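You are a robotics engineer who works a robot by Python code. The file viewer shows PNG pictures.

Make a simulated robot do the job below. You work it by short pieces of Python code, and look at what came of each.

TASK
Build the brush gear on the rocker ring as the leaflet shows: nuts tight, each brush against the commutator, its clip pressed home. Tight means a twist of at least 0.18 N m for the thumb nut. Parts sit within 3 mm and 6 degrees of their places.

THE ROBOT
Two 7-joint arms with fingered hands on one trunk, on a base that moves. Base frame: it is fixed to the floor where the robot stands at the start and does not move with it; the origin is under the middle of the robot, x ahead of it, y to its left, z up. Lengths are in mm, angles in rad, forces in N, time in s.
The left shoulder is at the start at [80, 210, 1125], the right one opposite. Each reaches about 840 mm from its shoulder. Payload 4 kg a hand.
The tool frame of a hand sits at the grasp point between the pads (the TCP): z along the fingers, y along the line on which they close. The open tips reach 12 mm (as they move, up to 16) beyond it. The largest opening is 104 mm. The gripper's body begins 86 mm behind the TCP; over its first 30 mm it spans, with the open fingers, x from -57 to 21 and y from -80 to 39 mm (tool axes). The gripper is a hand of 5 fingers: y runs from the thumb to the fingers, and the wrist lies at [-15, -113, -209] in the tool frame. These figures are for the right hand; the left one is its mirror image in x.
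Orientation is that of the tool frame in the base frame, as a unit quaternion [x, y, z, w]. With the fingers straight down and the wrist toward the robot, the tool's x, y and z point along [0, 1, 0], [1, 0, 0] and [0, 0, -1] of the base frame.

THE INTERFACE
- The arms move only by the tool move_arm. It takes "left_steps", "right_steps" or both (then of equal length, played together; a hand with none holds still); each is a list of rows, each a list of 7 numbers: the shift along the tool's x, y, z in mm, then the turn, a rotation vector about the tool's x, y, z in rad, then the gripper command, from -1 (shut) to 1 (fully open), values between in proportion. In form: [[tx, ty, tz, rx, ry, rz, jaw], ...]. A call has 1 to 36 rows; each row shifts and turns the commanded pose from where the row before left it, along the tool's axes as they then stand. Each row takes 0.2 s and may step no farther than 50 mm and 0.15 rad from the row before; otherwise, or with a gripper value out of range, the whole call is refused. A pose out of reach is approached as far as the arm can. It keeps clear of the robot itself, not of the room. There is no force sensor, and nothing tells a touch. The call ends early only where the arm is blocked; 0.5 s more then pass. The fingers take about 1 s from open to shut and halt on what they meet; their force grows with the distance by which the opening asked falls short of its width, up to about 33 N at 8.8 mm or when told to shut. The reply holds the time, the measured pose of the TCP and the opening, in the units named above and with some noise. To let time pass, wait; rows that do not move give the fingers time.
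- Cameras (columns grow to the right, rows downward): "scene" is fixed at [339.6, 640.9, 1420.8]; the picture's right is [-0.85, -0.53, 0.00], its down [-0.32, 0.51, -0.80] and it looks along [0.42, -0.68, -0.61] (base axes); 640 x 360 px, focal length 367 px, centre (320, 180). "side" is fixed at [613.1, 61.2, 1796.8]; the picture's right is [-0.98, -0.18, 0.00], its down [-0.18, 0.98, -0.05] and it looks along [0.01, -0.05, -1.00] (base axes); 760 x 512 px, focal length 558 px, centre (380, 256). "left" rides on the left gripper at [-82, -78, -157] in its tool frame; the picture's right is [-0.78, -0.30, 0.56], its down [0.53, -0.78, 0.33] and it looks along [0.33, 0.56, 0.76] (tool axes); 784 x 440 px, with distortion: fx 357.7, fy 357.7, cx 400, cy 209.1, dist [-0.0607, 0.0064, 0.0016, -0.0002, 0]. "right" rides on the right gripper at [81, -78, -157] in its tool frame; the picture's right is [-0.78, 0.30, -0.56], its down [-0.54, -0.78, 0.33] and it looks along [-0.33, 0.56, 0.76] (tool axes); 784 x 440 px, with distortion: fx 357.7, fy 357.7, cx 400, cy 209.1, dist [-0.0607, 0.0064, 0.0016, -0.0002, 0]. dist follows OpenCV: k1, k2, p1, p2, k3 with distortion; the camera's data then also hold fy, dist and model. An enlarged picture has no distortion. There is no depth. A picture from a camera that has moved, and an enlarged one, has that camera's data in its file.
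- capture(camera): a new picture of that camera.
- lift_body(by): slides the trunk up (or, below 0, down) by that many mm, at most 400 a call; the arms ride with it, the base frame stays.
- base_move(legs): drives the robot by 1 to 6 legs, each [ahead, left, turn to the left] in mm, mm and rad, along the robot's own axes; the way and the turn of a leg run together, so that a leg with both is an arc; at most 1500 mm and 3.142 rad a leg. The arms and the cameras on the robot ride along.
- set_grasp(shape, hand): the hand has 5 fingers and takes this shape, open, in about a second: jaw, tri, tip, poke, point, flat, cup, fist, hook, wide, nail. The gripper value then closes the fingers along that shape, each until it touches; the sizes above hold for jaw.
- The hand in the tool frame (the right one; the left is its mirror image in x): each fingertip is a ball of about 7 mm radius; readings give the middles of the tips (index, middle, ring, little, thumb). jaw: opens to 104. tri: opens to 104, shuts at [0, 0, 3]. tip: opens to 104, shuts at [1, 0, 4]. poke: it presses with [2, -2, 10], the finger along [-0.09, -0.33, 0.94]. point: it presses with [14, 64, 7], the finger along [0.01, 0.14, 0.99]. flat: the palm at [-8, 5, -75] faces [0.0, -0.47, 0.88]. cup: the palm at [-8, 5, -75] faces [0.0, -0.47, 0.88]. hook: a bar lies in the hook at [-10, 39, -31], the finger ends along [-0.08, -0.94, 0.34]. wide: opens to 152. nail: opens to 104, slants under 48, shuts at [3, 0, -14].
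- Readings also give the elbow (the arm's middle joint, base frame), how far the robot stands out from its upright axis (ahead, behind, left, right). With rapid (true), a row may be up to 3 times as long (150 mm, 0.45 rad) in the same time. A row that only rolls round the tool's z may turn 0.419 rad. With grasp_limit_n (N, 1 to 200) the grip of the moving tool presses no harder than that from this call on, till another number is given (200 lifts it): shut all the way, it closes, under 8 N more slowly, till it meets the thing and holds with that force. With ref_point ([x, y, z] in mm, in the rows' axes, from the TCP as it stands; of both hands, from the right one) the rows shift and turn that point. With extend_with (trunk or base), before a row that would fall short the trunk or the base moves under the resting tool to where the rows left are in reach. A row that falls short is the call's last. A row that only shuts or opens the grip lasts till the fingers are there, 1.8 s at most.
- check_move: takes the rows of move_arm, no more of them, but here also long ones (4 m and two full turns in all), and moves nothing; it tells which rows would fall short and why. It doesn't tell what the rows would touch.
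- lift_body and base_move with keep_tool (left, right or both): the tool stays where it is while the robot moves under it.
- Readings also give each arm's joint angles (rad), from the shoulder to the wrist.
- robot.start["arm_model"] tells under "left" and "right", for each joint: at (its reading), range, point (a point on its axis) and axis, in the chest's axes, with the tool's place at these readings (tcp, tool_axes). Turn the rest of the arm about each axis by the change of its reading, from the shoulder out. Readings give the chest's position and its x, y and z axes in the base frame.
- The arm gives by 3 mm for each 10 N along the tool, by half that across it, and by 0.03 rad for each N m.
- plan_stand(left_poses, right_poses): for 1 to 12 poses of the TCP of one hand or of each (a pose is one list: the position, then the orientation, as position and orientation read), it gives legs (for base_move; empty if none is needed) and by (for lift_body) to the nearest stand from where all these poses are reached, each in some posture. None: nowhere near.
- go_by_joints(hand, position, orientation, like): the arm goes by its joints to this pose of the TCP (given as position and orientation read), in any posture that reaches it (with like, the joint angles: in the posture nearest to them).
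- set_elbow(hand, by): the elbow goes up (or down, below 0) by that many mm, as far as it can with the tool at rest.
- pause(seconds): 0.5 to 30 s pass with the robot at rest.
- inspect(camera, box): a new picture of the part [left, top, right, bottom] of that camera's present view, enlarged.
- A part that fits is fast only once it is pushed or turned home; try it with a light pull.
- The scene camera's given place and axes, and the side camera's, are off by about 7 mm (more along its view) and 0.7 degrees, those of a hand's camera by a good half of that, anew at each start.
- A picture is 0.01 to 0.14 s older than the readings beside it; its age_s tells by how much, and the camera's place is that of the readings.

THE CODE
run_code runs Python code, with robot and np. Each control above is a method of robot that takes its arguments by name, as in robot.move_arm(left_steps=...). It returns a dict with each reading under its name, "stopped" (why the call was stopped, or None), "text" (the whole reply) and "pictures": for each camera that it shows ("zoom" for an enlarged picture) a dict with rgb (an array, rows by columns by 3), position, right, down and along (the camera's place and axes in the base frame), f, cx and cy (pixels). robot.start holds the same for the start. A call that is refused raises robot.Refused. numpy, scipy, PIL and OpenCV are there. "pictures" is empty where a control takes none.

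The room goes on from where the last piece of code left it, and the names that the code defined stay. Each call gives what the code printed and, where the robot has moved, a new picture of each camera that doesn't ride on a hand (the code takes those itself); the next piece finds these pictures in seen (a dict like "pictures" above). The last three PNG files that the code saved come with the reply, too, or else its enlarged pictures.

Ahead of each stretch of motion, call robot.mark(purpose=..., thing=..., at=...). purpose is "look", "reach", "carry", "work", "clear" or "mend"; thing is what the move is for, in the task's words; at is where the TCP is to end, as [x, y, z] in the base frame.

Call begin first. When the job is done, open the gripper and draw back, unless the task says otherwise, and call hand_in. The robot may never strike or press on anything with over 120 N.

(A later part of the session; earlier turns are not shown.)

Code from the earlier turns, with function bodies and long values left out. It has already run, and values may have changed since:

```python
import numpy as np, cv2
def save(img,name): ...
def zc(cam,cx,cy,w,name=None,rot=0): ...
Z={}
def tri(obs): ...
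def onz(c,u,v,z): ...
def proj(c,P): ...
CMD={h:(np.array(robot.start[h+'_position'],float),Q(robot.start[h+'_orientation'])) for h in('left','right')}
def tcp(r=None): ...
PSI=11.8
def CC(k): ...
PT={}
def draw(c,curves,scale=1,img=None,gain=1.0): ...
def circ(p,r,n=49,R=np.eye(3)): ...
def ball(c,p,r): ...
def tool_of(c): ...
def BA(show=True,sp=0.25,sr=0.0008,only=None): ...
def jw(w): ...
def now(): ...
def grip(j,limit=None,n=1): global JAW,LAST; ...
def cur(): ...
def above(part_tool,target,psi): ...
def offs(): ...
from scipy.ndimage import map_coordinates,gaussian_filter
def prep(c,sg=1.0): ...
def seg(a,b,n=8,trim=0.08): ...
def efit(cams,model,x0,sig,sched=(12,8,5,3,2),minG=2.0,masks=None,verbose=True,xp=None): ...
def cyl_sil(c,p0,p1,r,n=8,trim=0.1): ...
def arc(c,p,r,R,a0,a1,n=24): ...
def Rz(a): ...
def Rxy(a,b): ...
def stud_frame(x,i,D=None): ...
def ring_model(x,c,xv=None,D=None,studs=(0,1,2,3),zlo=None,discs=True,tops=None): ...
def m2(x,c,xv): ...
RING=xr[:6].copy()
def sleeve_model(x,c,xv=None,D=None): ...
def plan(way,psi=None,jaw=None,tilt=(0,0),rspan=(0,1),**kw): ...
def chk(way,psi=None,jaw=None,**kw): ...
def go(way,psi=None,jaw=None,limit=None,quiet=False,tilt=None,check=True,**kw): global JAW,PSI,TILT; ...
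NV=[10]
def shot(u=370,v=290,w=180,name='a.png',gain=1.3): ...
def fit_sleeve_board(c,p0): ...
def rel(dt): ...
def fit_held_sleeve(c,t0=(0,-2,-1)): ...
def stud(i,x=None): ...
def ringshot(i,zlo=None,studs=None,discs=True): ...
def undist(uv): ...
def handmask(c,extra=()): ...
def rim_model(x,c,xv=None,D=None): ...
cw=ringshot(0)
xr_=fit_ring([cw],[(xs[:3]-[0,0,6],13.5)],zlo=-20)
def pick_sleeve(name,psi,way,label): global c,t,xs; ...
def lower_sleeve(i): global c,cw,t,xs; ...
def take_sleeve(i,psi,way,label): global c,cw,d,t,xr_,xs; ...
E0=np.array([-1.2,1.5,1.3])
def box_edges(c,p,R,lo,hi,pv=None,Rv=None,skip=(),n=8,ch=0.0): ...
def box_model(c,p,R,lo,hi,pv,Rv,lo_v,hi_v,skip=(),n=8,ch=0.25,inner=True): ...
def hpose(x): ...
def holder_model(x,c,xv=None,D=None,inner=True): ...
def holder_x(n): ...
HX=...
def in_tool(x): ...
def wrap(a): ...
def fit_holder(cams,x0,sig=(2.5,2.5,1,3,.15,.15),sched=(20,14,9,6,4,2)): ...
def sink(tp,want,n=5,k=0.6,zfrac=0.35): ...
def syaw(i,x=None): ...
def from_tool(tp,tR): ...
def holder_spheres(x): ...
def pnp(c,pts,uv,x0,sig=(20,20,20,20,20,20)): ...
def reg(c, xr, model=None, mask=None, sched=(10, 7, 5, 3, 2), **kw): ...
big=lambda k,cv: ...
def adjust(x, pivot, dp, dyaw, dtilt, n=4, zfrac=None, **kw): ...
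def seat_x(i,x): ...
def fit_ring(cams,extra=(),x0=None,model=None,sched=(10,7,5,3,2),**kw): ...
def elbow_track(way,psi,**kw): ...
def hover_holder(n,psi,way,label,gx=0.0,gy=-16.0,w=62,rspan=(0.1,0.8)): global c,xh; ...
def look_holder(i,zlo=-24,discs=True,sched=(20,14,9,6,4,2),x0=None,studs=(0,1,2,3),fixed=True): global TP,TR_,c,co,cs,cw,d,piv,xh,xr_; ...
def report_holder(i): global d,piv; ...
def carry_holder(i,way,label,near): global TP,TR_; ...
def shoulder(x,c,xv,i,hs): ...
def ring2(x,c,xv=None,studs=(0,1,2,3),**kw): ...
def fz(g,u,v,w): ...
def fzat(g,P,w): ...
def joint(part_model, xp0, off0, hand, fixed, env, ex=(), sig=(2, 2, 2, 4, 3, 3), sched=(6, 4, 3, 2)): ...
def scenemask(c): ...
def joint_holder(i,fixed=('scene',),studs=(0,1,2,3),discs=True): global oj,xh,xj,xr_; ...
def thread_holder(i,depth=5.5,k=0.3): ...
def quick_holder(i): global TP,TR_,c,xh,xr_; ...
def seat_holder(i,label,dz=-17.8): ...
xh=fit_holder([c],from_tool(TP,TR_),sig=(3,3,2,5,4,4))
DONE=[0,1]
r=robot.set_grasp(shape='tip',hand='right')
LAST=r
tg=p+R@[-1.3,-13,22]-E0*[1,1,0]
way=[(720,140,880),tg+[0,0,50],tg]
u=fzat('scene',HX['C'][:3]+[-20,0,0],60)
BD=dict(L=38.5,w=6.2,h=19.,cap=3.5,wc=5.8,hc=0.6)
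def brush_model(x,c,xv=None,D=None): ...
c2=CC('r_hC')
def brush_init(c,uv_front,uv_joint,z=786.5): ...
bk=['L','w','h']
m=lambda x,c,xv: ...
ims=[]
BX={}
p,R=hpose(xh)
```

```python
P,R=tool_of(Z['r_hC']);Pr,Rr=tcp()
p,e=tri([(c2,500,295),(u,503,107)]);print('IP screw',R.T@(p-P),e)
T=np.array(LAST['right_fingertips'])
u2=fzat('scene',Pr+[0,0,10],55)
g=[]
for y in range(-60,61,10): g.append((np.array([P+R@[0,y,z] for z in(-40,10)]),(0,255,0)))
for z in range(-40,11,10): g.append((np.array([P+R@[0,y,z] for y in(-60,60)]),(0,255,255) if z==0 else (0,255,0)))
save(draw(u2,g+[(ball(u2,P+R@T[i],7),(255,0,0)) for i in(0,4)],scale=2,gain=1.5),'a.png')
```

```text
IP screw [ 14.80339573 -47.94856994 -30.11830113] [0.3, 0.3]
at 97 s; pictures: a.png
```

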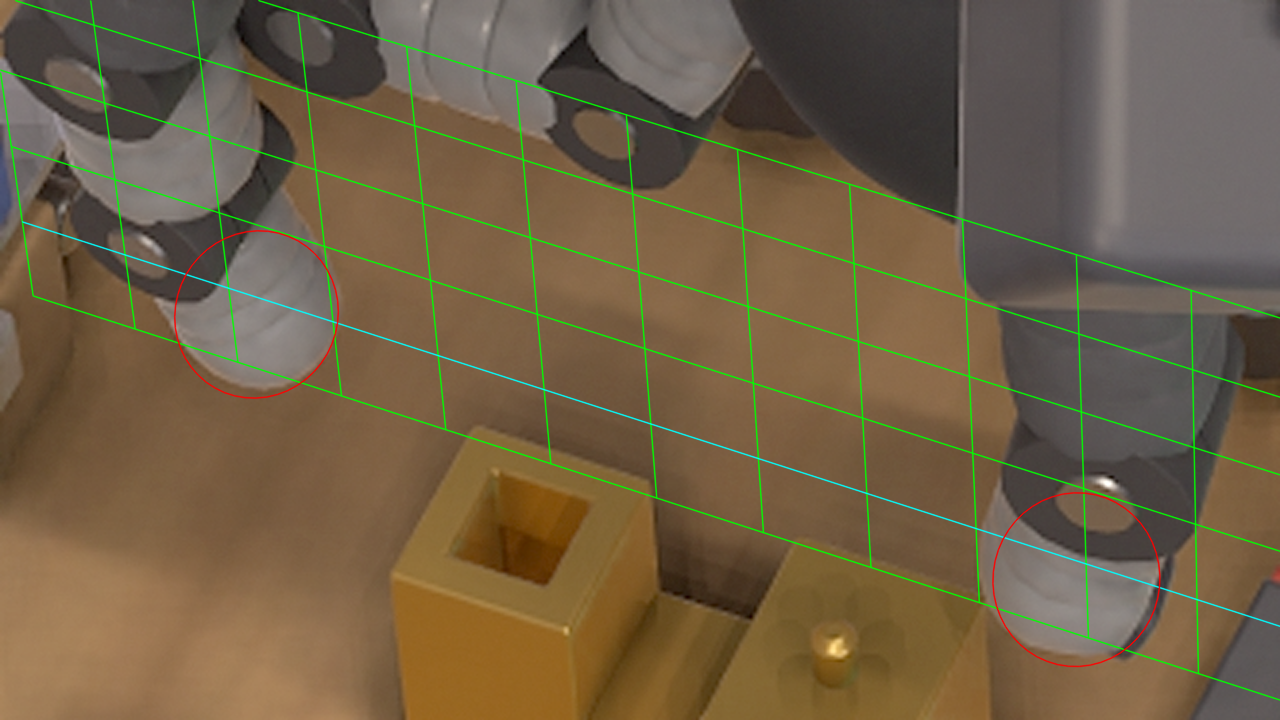

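```python
def sink(tp,want,n=5,k=0.6,zfrac=0.35,jaw=None):
    dt=np.array(tp)-want;dw=CMD['right'][1]@dt+k*(offs()-E0)
    p=cur()+dw
    go([[p[0],p[1],cur()[2]+dw[2]*zfrac],p],minn=n,jaw=jaw,jspan=(0,0.01))
sink(in_tool(xh)[0],[-2,13.7,-6],k=0.3,jaw=jw(53),n=7)
c=shot(385,290,220,name=None);xh=fit_holder([c],xh,sig=(2.5,2.5,1.2,3,.15,.15));i1=draw(c,holder_model(xh,c),gain=1.3)
grip(-1,18)
c=shot(385,290,220,name=None);xh=fit_holder([c],xh,sig=(3,3,1.2,4,2,2),sched=(30,20,14,9,6,4,2));save(np.vstack([i1,draw(c,holder_model(xh,c),gain=1.3)]),'a.png')
u=fzat('scene',HX['C'][:3]+[-20,0,0],70);save(draw(u,[],gain=1.3),'c.png')
```

```text
t 99.3 P [647.5 280.3 787.5] err [-0.2  0.9  2.7] rot err deg [ 0.    0.   -0.05] w 54.1 tips [-0.1, 33.7, 4.3] [0.4, -34.2, 3.1] elbow [680.8, 0.4, 1101.6] q [-0.49  1.47 -1.91  1.32  0.92 -1.44  2.  ]
fit n 136 of 160 med 0.54 inl 0.67
holder [660.23 280.42 792.27 -78.53   0.01   0.04] in tool [-2.35 13.64 -5.41] yaw-psi -90.03
grip w 41.4 [[-0.7, 29.2, 3.8], [-8.8, -1.9, -53.2], [0.0, -30.4, 2.7]] None
fit n 111 of 160 med 0.41 inl 0.86
holder [661.71 280.75 793.11 -80.29  -0.1    0.59] in tool [-2.24 15.15 -6.74] yaw-psi -91.79
at 101 s; pictures: scene, side, a.png, c.png
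```

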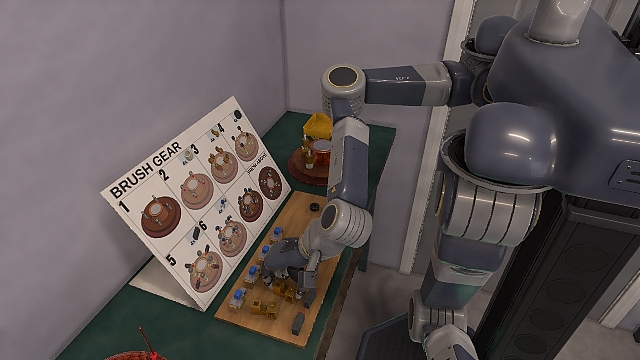

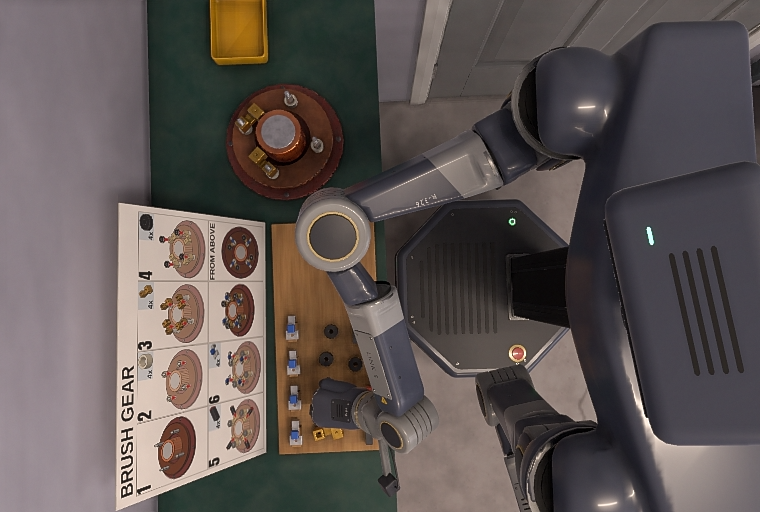

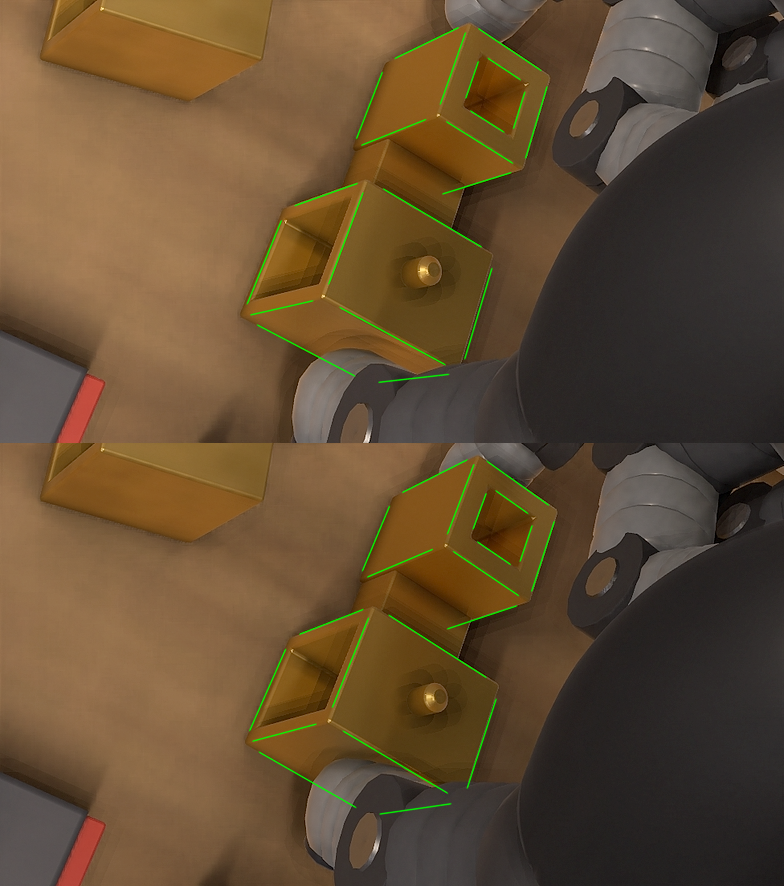

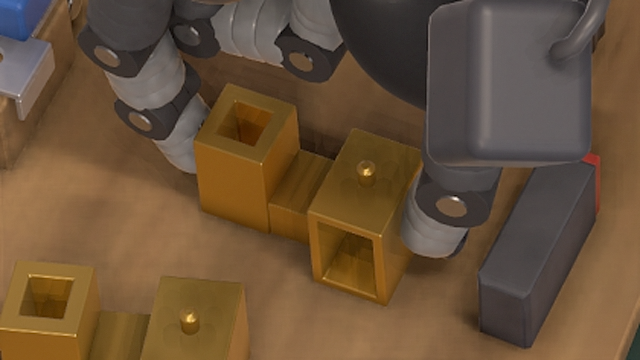

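```python
TP,TR_=in_tool(xh)
for i,near in((3,-120),(2,-30)):
    psi=PSI+wrap(syaw(i)-xh[3]);psi=near+wrap(psi-near);tg=above(TP,stud(i)+[0,0,45],psi)
    way=[cur()+[0,0,70],(720,50,895),tg+[0,0,22],tg,tg-[0,0,48]]
    print(i,psi,chk(way,psi,rspan=(0.15,0.75),step=36));elbow_track(way,psi,rspan=(0.15,0.75))
```

```text
3 -120.2011620186812 True
False [ 0.28  1.97 -2.57  1.48  2.2  -1.39  3.  ] [ 706.35455674 -209.16090955 1258.91840712]
2 -30.201162018681202 True
True [ 1.15  1.66 -2.04  2.    0.76 -1.22  1.87] [ 598.15642929 -431.58529405 1160.67124506]
at 101 s; pictures: scene, side
```

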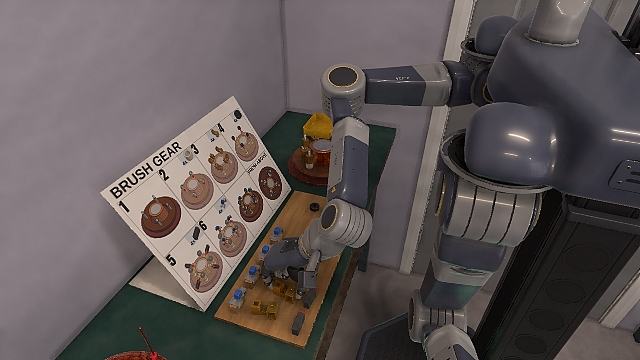

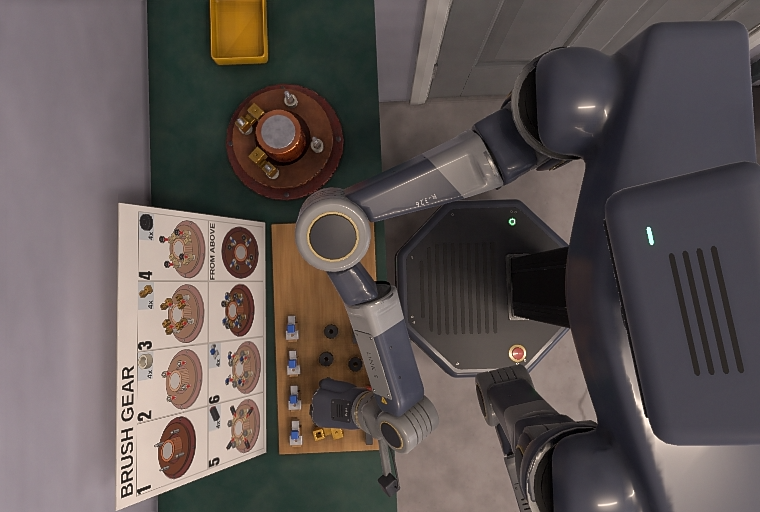

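```python
def look_holder(i,zlo=-24,discs=True,sched=(20,14,9,6,4,2),x0=None,studs=(0,1,2,3)):
    global c,cw,xh,xr_,TP,TR_
    c=shot(365,280,200,name=None);cw=ringshot(i)
    xh=fit_holder([c],from_tool(TP,TR_) if x0 is None else x0,sig=(3,3,1.5,5,4,4),sched=sched);TP,TR_=in_tool(xh)
    ex=holder_spheres(xh)+[s for j in DONE for s in holder_spheres(seat_x(j,RING))]
    m=lambda x,c,xv:ring2(x,c,xv,zlo=zlo,discs=discs,studs=[s for s in studs if s not in DONE],tops=studs)
    xr_=fit_ring([cw],ex,model=m,sched=(10,8,6,4,3,2));xr_=fit_ring([cw,c],ex,x0=xr_,model=m,sched=(4,3,2))
    ims=[draw(k,m(xr_,k,xr_)+holder_model(xh,k),gain=1.3) for k in(c,cw)]
    save(np.vstack(ims),'a.png');report_holder(i)
carry_holder(3,[(720,50,897)],'third brush holder',-120)
```

```text
t 110.0 P [ 778.2 -158.5  870.6] err [-2.2  0.8  1. ] rot err deg [0.28 0.16 0.07] w 40.6 tips [0.3, 28.1, 3.8] [-0.6, -30.0, 2.7] elbow [558.4, 88.7, 1050.1] q [-0.88  1.33  1.48  1.54 -1.97 -1.7   1.59]
fit n 114 of 160 med 0.49 inl 0.75
holder [ 769.88 -170.8   876.6   150.42    0.86    0.56] in tool [-1.75 14.91 -6.93] yaw-psi -89.38
fit n 134 of 214 med 0.4 inl 0.9
ring [ 835.85 -172.27  831.79   86.38   -0.01   -0.01]
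fit n 195 of 428 med 0.34 inl 0.88
ring [ 835.86 -172.25  831.8    86.39    0.     -0.03]
stud - hole bottom [ -0.34   2.38 -19.75] in tool [-1.49 -1.88 19.75] yaw err -2.41 tilt [0.86 0.59] tips [[0.3, 28.1, 3.8], [-9.1, -1.8, -58.7], [-0.6, -30.0, 2.7]]
at 110 s; pictures: scene, side, a.png
```

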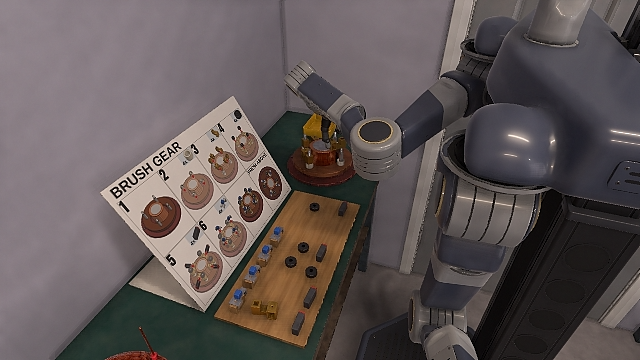

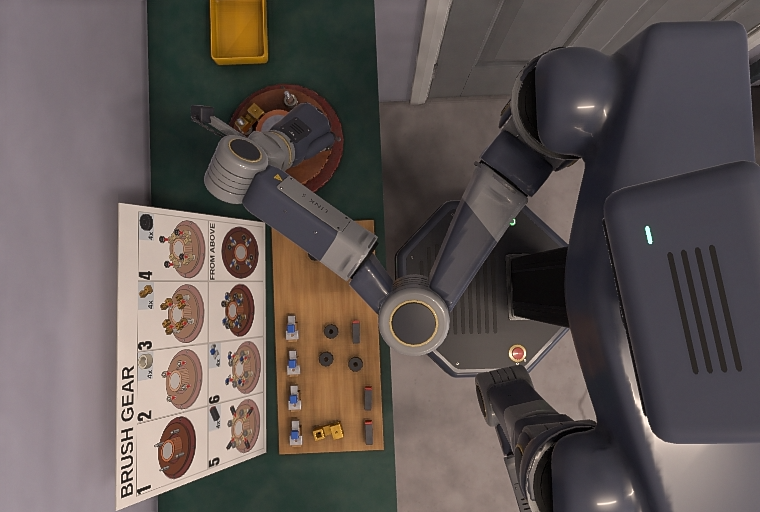

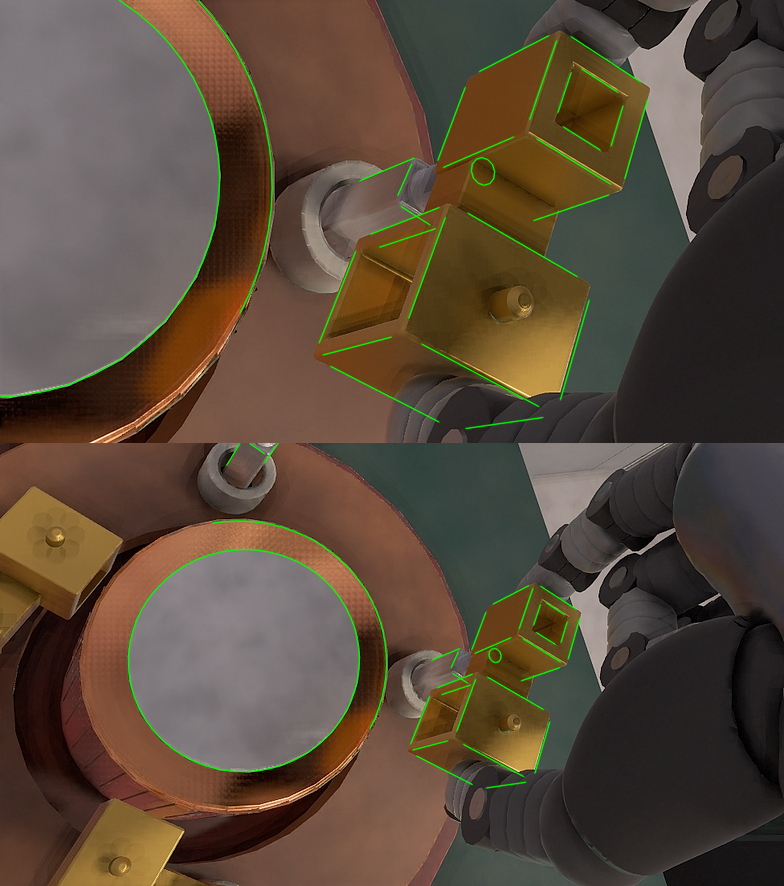

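```python
thread_holder(3)
```

```text
t 112.4 P [ 779.4 -156.7  842.3] err [-0.8  0.8  0.6] rot err deg [ 0.27 -0.32  0.45] w 40.0 tips [0.3, 28.1, 3.8] [-1.1, -31.3, 2.7] elbow [557.6, 81.7, 1033.8] q [-0.87  1.28  1.52  1.51 -1.91 -1.68  1.66]
fit n 114 of 160 med 0.62 inl 0.74
holder [ 768.73 -168.47  848.24  147.05    1.38    0.21] in tool [-2.2  14.79 -5.76] yaw-psi -90.34
slip in tool [-0.46 -0.12  1.17]
at 112 s; pictures: scene, side, a.png
```

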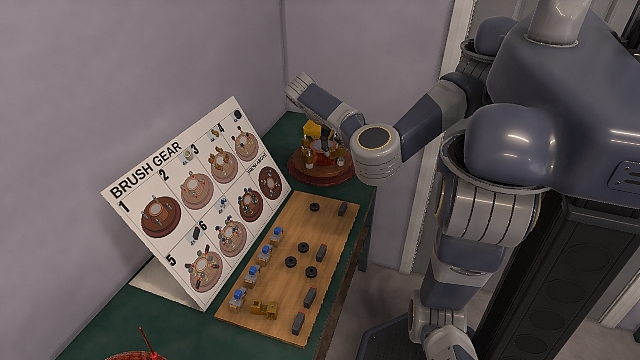

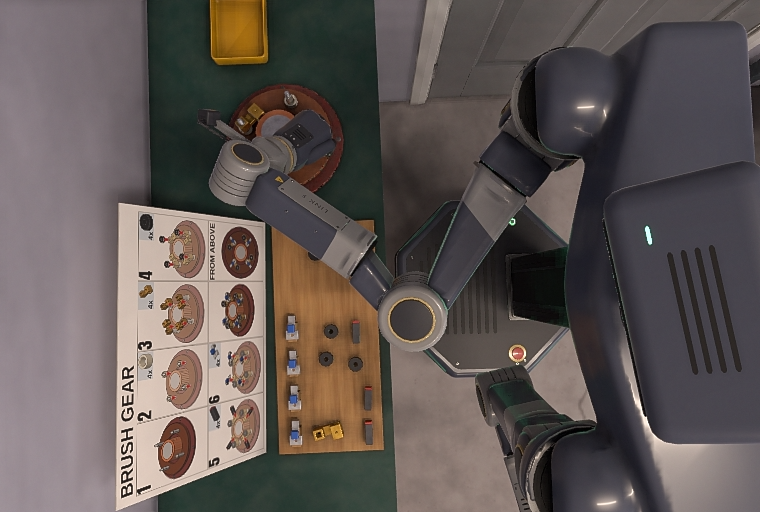

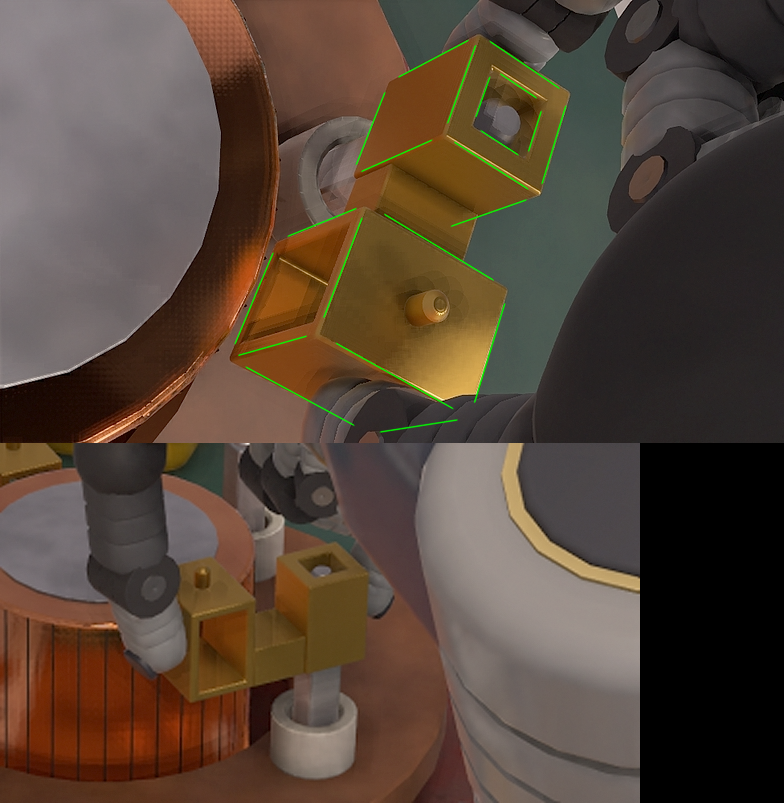

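```python
seat_holder(3,'',dz=-18.3)
robot.mark(purpose='clear',thing='third brush holder',at=list(cur()+[0,0,65]))
grip(jw(55),200)
c=shot(385,280,200,name=None);xh=fit_holder([c],from_tool(TP,TR_),sig=(3,3,2,5,4,4))
u=fzat('scene',stud(3),55);save(np.vstack([draw(c,holder_model(xh,c),gain=1.3),np.pad(draw(u,holder_model(seat_x(3,RING),u),gain=1.3),((0,0),(0,144),(0,0)))]),'b.png')
DONE=[0,1,3]
if xh[2]<833.5:
    hover_holder('D',25.7,[cur()+[0,0,75],(710,90,897)],'fourth brush holder',gx=-1.3,gy=-16,w=55,rspan=(0.2,0.8))
```

```text
t 113.5 P [ 777.4 -158.   823.7] err [-2.8 -0.5  0.3] rot err deg [ 0.3  -0.21  0.45] w 40.4 tips [0.0, 26.6, 4.3] [-1.1, -31.3, 2.7] elbow [555.3, 82.3, 1030.3] q [-0.87  1.24  1.55  1.49 -1.88 -1.66  1.7 ]
fit n 99 of 160 med 0.5 inl 0.75
holder [ 769.95 -168.61  830.82  147.72    0.39    0.03] in tool [-1.68 14.   -6.64] yaw-psi -89.67
slip in tool [ 0.52 -0.79 -0.88]
grip w 59.4 [[0.3, 35.0, 3.7], [-8.9, -3.7, -48.2], [-0.2, -37.5, 2.8]] None
fit n 125 of 160 med 0.39 inl 0.78
holder [ 768.82 -167.13  831.39  147.8    -0.4     0.42] in tool [-1.45 12.88 -7.31] yaw-psi -89.59
t 123.0 P [656.8 332.4 816.7] err [-1.2  1.   2.4] rot err deg [ 0.    0.   -0.03] w 59.3 tips [0.3, 35.0, 3.7] [-0.2, -37.5, 2.8] elbow [320.1, 84.0, 1034.9] q [-1.72  1.26  1.5   1.2  -1.47 -0.91  0.35]
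fit n 142 of 160 med 0.35 inl 0.91
holder [670.91 337.92 792.95 -64.51  -0.02   0.04] in tool [-0.08 15.9  23.04] yaw-psi -90.21
at 123 s; pictures: scene, side, b.png, a.png
```

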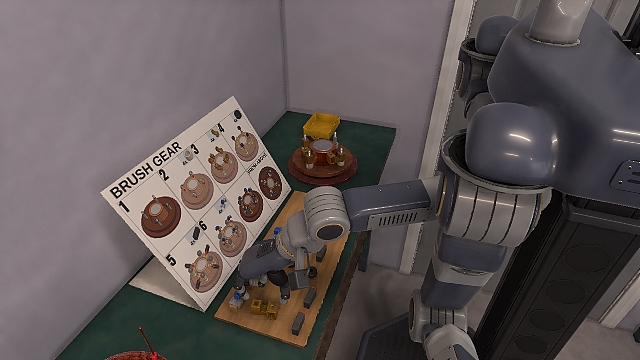

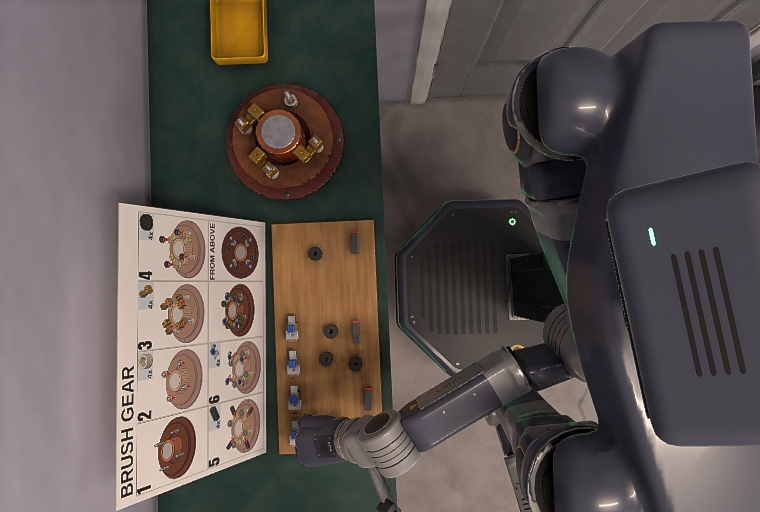

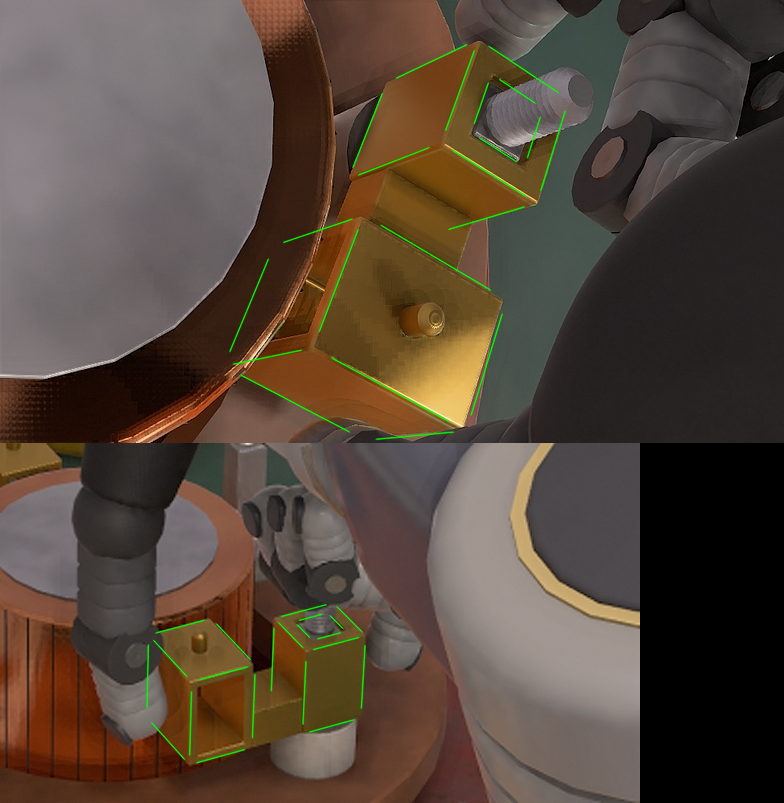

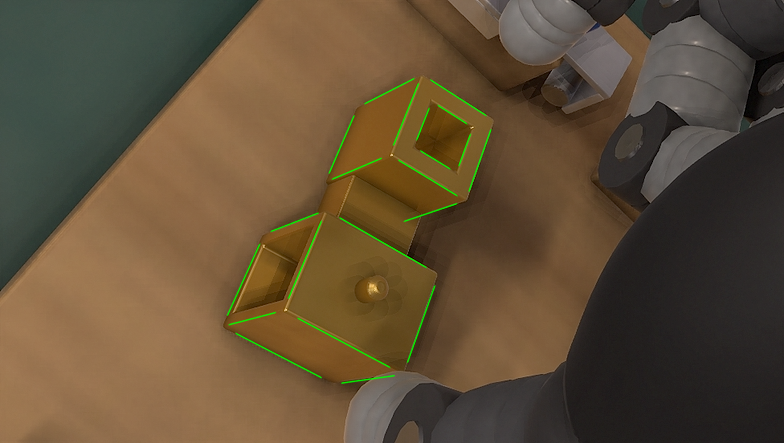

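```python
sink(in_tool(xh)[0],[-2,14.8,-6.5],k=0.3,n=5)
grip(-1,18)
c=shot(385,290,220,name=None);xh=fit_holder([c],xh,sig=(3,3,1.2,4,2,2),sched=(30,20,14,9,6,4,2));save(draw(c,holder_model(xh,c),gain=1.3),'b.png')
tp=in_tool(xh)[0];assert abs(tp[1]-15)<3 and abs(tp[0]+2)<3 and 38<LAST['right_width']<46
carry_holder(2,[(720,50,897),(790,-150,900)],'fourth brush holder',-32)
```

```text
t 124.5 P [656.2 334.4 786.8] err [-2.   0.9  1.7] rot err deg [ 0.    0.   -0.03] w 59.3 tips [0.3, 35.0, 3.7] [-0.2, -37.5, 2.8] elbow [328.8, 80.6, 1017.4] q [-1.7   1.2   1.5   1.15 -1.45 -0.87  0.4 ]
grip w 43.8 [[-0.6, 27.0, 3.2], [-9.4, -3.5, -50.2], [0.5, -31.7, 3.0]] None
fit n 110 of 160 med 0.33 inl 0.72
holder [669.14 338.43 792.49 -63.89   0.24   0.57] in tool [-2.06 13.34 -5.9 ] yaw-psi -89.59
t 130.9 P [ 821.  -233.3  872.9] err [-2.  -0.1  2.5] rot err deg [ 0.41 -0.04 -0.11] w 41.6 tips [-0.6, 27.0, 3.2] [-0.2, -30.3, 3.3] elbow [576.9, 80.0, 1054.3] q [-0.8   1.33  1.61  2.05 -1.02 -1.08 -0.53]
fit n 111 of 160 med 0.64 inl 0.66
holder [ 830.03 -242.87  878.   -122.53    1.36   -0.42] in tool [-2.1  13.64 -5.86] yaw-psi -90.12
fit n 105 of 182 med 0.25 inl 0.94
ring [ 834.83 -174.67  832.17   86.36   -0.     -0.01]
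fit n 172 of 364 med 0.28 inl 0.92
ring [ 834.81 -174.68  832.22   86.38   -0.01    0.01]
stud - hole bottom [  0.38   1.03 -20.69] in tool [ 1.08 -0.23 20.69] yaw err 0.53 tilt [ 1.37 -0.43] tips [[-0.6, 27.0, 3.2], [-8.6, -3.7, -59.1], [-0.2, -30.3, 3.3]]
at 131 s; pictures: scene, side, b.png, a.png
```

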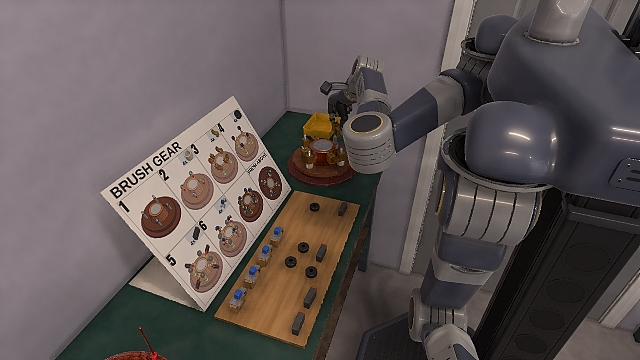

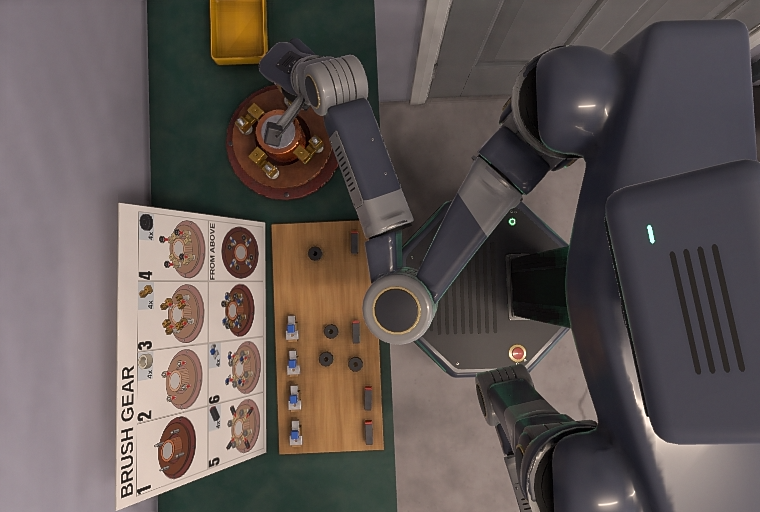

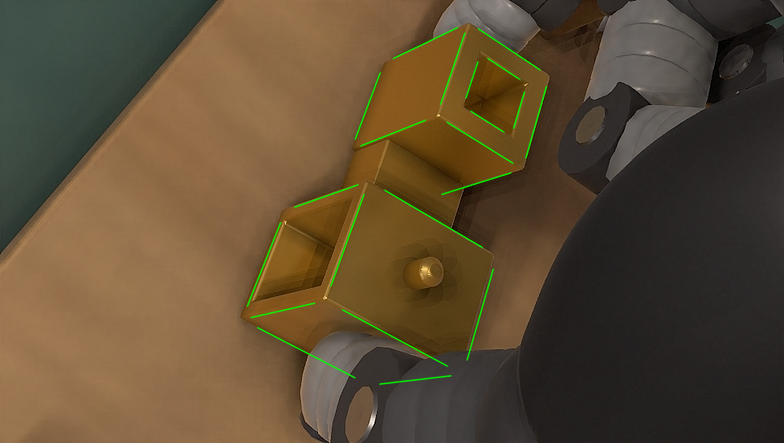

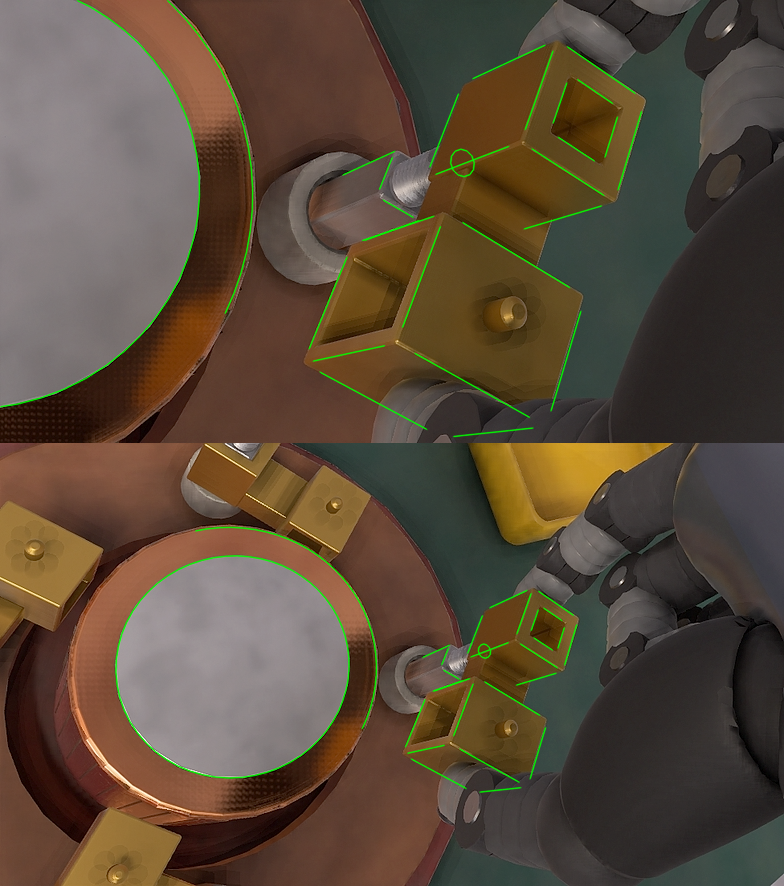

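```python
thread_holder(2)
ok=abs(TP[2]+5.9)<2.2 and xh[2]<851.5
if ok:
    seat_holder(2,'',dz=-18.2)
    robot.mark(purpose='clear',thing='fourth brush holder',at=list(cur()+[0,0,65]))
    grip(jw(55),200)
    c=shot(385,280,200,name=None);xh=fit_holder([c],from_tool(TP,TR_),sig=(3,3,2,5,4,4))
    save(draw(c,holder_model(xh,c),gain=1.3),'a.png')
```

```text
t 132.9 P [ 819.4 -230.4  842. ] err [-3.8  1.9  0.5] rot err deg [ 0.21 -0.01 -0.07] w 40.9 tips [-0.6, 27.0, 3.2] [0.4, -31.9, 3.4] elbow [570.1, 80.8, 1036.8] q [-0.83  1.26  1.69  2.02 -0.96 -1.01 -0.52]
fit n 114 of 160 med 0.65 inl 0.71
holder [ 832.27 -238.94  848.72 -122.55   -0.27   -0.01] in tool [-1.87 13.14 -6.38] yaw-psi -90.68
slip in tool [ 0.23 -0.5  -0.52]
t 134.1 P [ 821.1 -231.   825.4] err [-2.1  1.3  2.1] rot err deg [ 0.27 -0.11 -0.07] w 39.5 tips [-0.8, 27.5, 4.2] [0.4, -31.9, 3.4] elbow [565.0, 81.5, 1026.8] q [-0.84  1.23  1.73  2.   -0.91 -0.98 -0.51]
fit n 103 of 160 med 0.44 inl 0.81
holder [ 831.43 -240.13  828.25 -122.4     0.43   -0.07] in tool [-3.59 13.93 -4.57] yaw-psi -90.53
slip in tool [-1.72  0.79  1.81]
grip w 57.8 [[-0.5, 36.2, 3.6], [-8.6, -4.5, -47.6], [-0.3, -36.8, 3.3]] None
fit n 131 of 160 med 0.47 inl 0.82
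holder [ 831.61 -241.09  829.65 -121.78   -0.39   -0.55] in tool [-2.08 13.31 -6.17] yaw-psi -89.91
at 136 s; pictures: scene, side, a.png
```

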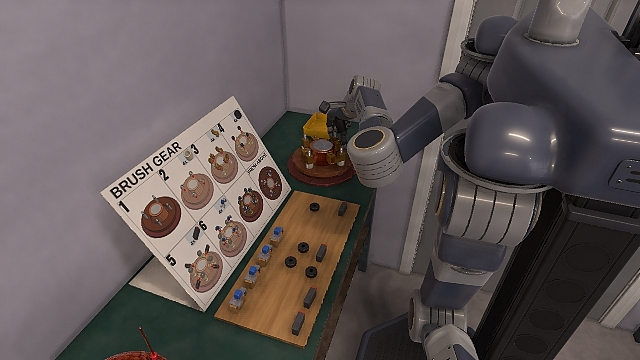

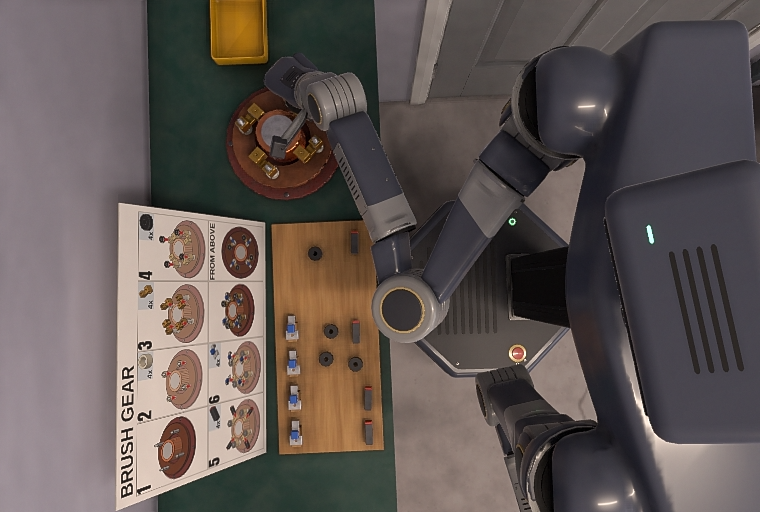

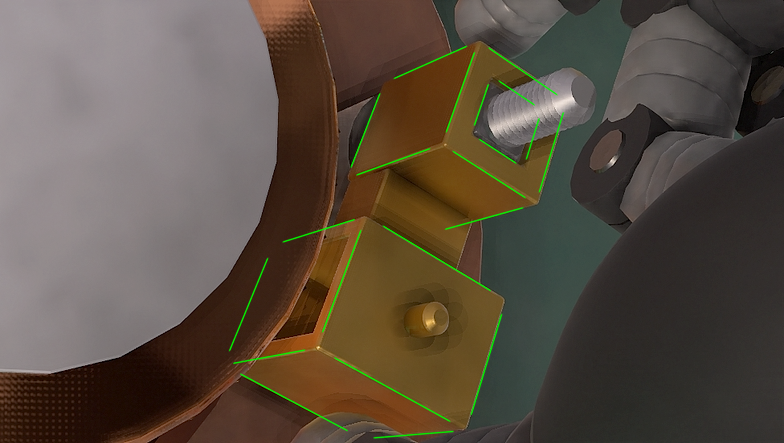

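```python
DONE=[0,1,2,3]
ND=dict(ro=12.7,amp=0.55,ch=0.7,h=12.,rh=4.3)
def nut_curve(p,R,r,amp,z,a0,a1,n,c):
    d=R.T@(c['position']-p);t=np.arctan2(d[1],d[0])+np.radians(np.linspace(a0,a1,n));rr=r+amp*np.cos(12*t)
    return p+np.stack([rr*np.cos(t),rr*np.sin(t),0*t+z],1)@R.T
def nut_model(x,c,xv=None,D=None):
    D=D or ND;p,R=hpose(x)
    return [nut_curve(p,R,D['ro']-0.2,D['amp'],-D['ch']*0.5,105,255,60,c),nut_curve(p,R,D['ro']-D['ch'],D['amp'],0,-90,90,60,c),nut_curve(p,R,D['ro']-0.2,D['amp'],-D['h']+0.3,-65,65,40,c),circ(p,D['rh'],30,R)]
nk=['ro','amp','ch','h','rh'];m=lambda x,c,xv:nut_model(x[:6],c,xv[:6],dict(ND,**dict(zip(nk,x[6:]))))
def score(c,curves):
    im=prep(c);UV=[proj(c,k) for k in curves];uv=np.vstack(UV);tn=np.vstack([np.gradient(k,axis=0) for k in UV]);tn/=np.linalg.norm(tn,axis=1,keepdims=True)+1e-9;nm=tn[:,::-1]*[1,-1]
    f=lambda q:np.stack([map_coordinates(im[...,k],[q[:,1]-.5,q[:,0]-.5],order=1,mode='nearest') for k in range(3)],1)
    return np.sqrt(np.linalg.norm(f(uv+1.5*nm)-f(uv-1.5*nm),axis=1)).mean()
ims=[]
for k,uv in(('r6_b',(140,186)),('r6_b',(635,223)),('r_hB',(431,119)),('r3_c',(382,82))):
    cc=CC(k);p=onz(cc,*uv,780.5)
    yw=max(np.arange(0,30,2.5),key=lambda a:score(cc,nut_model(np.r_[p,a,0,0],cc)[:2]))
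    x=efit([cc],m,np.r_[p,yw,0,0,[ND[q] for q in nk]],[1,1,.2,4,.1,.1,.7,.3,.3,2,.4],sched=(8,5,3,2),minG=1.0);print(k,x.round(2));ims.append(draw(cc,m(x,cc,x),gain=1.8))
save(np.vstack([np.hstack(ims[:2]),np.hstack(ims[2:])]),'a.png')
u=fzat('scene',PT['nutB'],45);save(draw(u,[],gain=1.8),'b.png')
```

```text
fit n 190 of 190 med 0.31 inl 0.87
r6_b [630.89 207.48 780.5   23.13  -0.02   0.03  13.11   0.34   1.04  10.71   4.43]
fit n 187 of 190 med 0.26 inl 0.94
r6_b [685.8  157.01 780.49   4.41  -0.     0.02  12.94   0.35   0.89  10.89   4.39]
fit n 187 of 190 med 0.23 inl 0.97
r_hB [684.98 157.1  780.5    4.16  -0.     0.    12.51   0.31   0.6   10.8    4.32]
fit n 190 of 190 med 0.29 inl 0.92
r3_c [684.03 206.74 780.49   6.23  -0.01   0.02  12.81   0.33   0.92  10.86   4.35]
at 136 s; pictures: a.png, b.png
```

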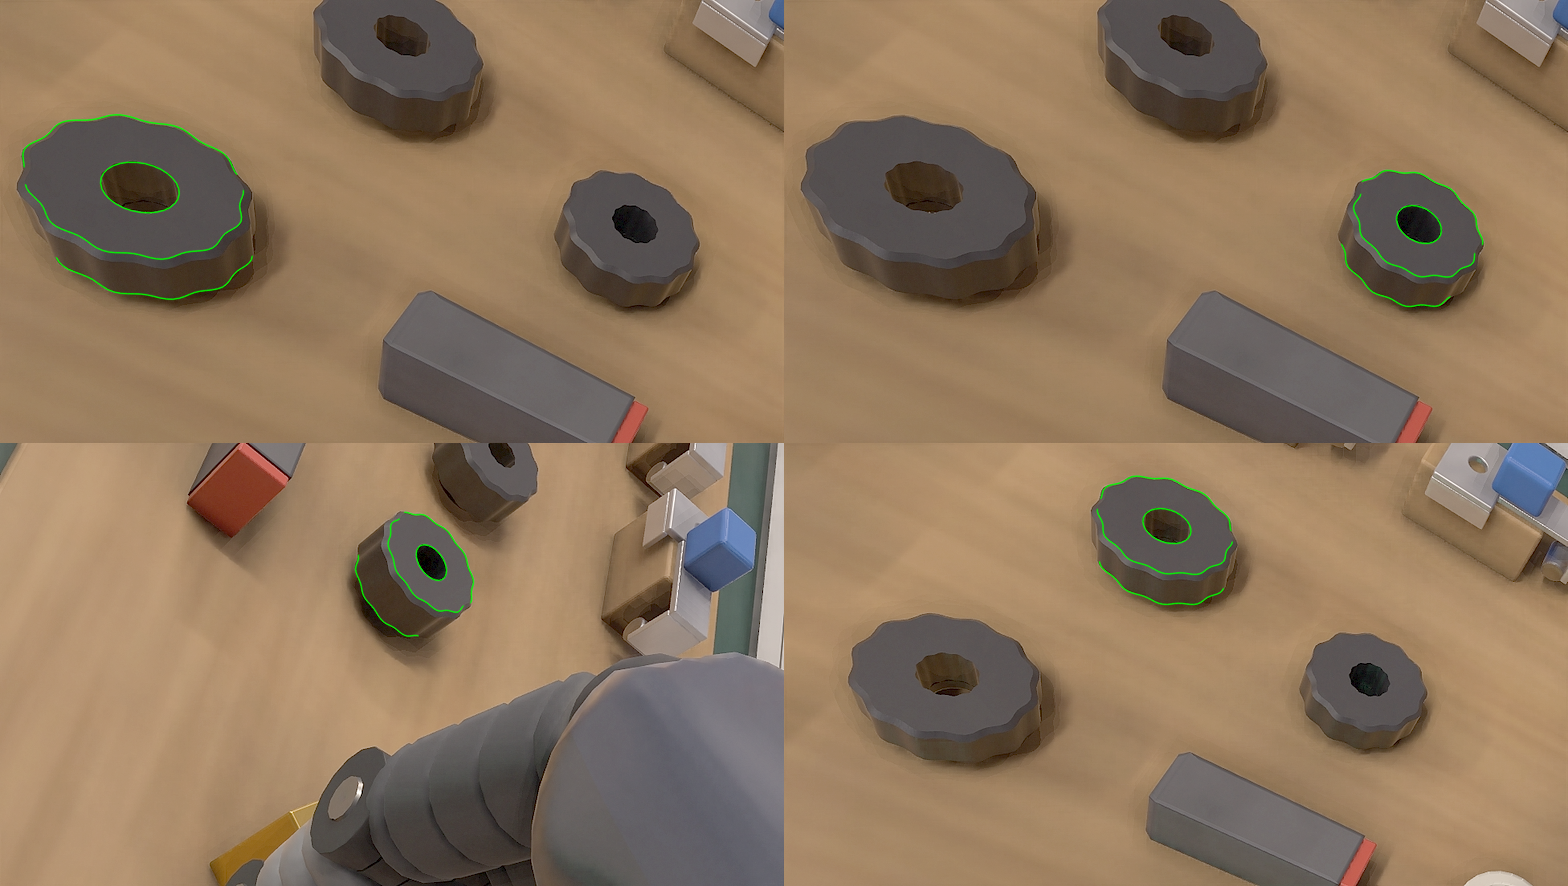

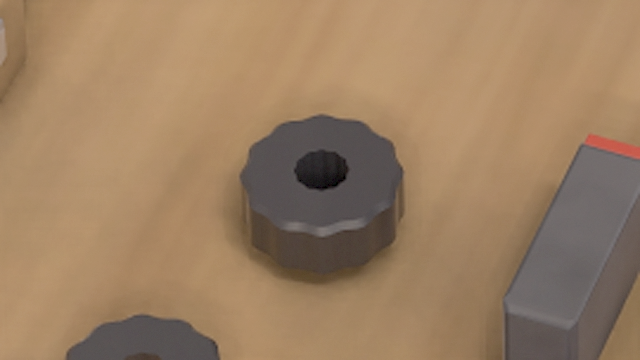

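```python
ND.update(ro=12.85,amp=0.33,ch=0.9,h=10.8,rh=4.36,H=13.5)
go([cur()+[0,0,38],cur()+[-15,30,68]])
r=robot.set_grasp(shape='tri',hand='right');LAST=r;JAW=1.0
def fit_nut(c,p0,sig=(3,3,1.2,5,.2,.2),yaw=None,sched=(20,14,9,6,4,2),tilt=(0,0)):
    mk=[handmask(c)]
    flat=dict(ND,amp=0.)
    x=efit([c],lambda x,c,xv:nut_model(x,c,xv,flat),np.r_[p0,0,tilt],[sig[0],sig[1],sig[2],.01,sig[4],sig[5]],sched=sched[:-2],masks=mk,minG=1.0,verbose=False)
    x[3]=max(np.arange(0,30,2.),key=lambda a:score(c,nut_model(np.r_[x[:3],a,x[4:]],c)[:2]))
    x=efit([c],nut_model,x,sig,sched=(4,3,2),masks=mk,minG=1.0,xp=np.r_[p0,x[3],tilt]);print('nut',x.round(2),'in tool',in_tool(x)[0].round(2));return x
def hover_nut(n,psi,way,label,rspan=(0.1,0.8),w=36):
    global c,xn
    tg=above([0,-1.0,0],[*PT[n][:2],802],psi)-E0*[1,1,0]
    robot.mark(purpose='reach',thing=label,at=[tg[0],tg[1],780])
    go(way+[tg+[0,0,50],tg],psi,jw(w),jspan=(0.1,0.4),rspan=rspan,tilt=(0,0))
    c=shot(name=None);xn=fit_nut(c,np.r_[PT[n][:2],780.7]);save(draw(c,nut_model(xn,c),gain=1.5),'a.png')
hover_nut('nutA',95,[(770,-80,897)],'first thumb nut')
```

```text
t 136.6 P [ 807.9 -202.8  892. ] err [-0.3 -0.5  0.7] rot err deg [ 0.11 -0.07 -0.13] w 57.8 tips [-0.5, 36.2, 3.6] [-0.3, -36.8, 3.3] elbow [542.1, 100.0, 1066.4] q [-0.95  1.38  1.56  2.09 -1.17 -1.06 -0.43]
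t 143.2 P [738.3  23.5 802.6] err [-1.7  0.1  0.6] rot err deg [ 0.24 -0.33 -0.19] w 36.3 tips [8.0, 26.4, 4.3] [-0.9, -26.8, 3.3] elbow [552.1, 100.7, 1112.7] q [-0.92  1.51  1.95  1.76 -0.97 -1.68 -2.39]
fit n 187 of 190 med 0.54 inl 0.74
nut [741.76  23.27 779.39   7.54  -0.08   0.18] in tool [-3.01  0.79 24.03]
at 143 s; pictures: scene, side, a.png
```

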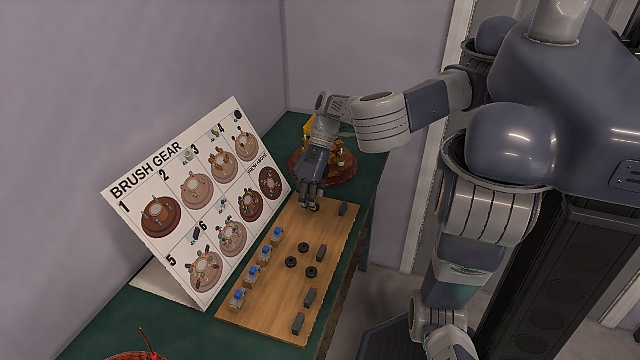

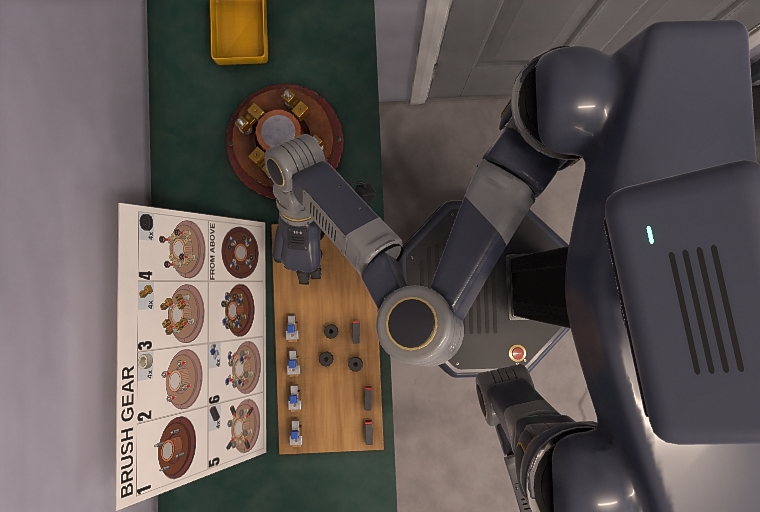

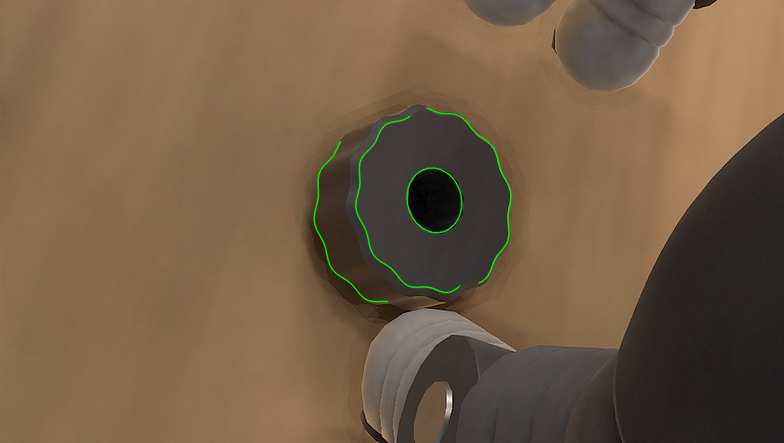

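```python
xn=fit_nut(c,np.r_[xn[:2],780.3],sig=(3,3,.3,5,.2,.2))
sink(in_tool(xn)[0],[0,-2.0,-1.6],k=0.3,n=5)
grip(-1,12)
c=shot(385,280,160,name=None);P,R=tool_of(Z['r%d'%NV[0]]);xn=fit_nut(c,P+R@[0,-3,-1.2],sig=(3,3,.8,5,2,2));save(draw(c,nut_model(xn,c),gain=1.5),'a.png')
```

```text
fit n 189 of 190 med 0.52 inl 0.7
nut [741.44  22.84 780.39   7.5   -0.07   0.09] in tool [-2.66  0.38 23.02]
t 144.5 P [740.4  27.4 779.3] err [-1.9  1.8  2.1] rot err deg [ 0.13 -0.34 -0.3 ] w 36.7 tips [8.0, 26.4, 4.3] [-0.9, -26.8, 3.3] elbow [556.6, 98.5, 1099.2] q [-0.91  1.46  1.99  1.72 -0.92 -1.64 -2.39]
grip w 23.6 [[8.9, 18.2, 4.0], [-9.3, 18.2, 3.1], [1.0, -25.1, 3.7]] None
fit n 148 of 190 med 0.25 inl 0.94
nut [739.95  23.05 780.64   8.05  -0.03   0.23] in tool [ 0.18 -1.64 -0.69]
at 145 s; pictures: scene, side, a.png
```

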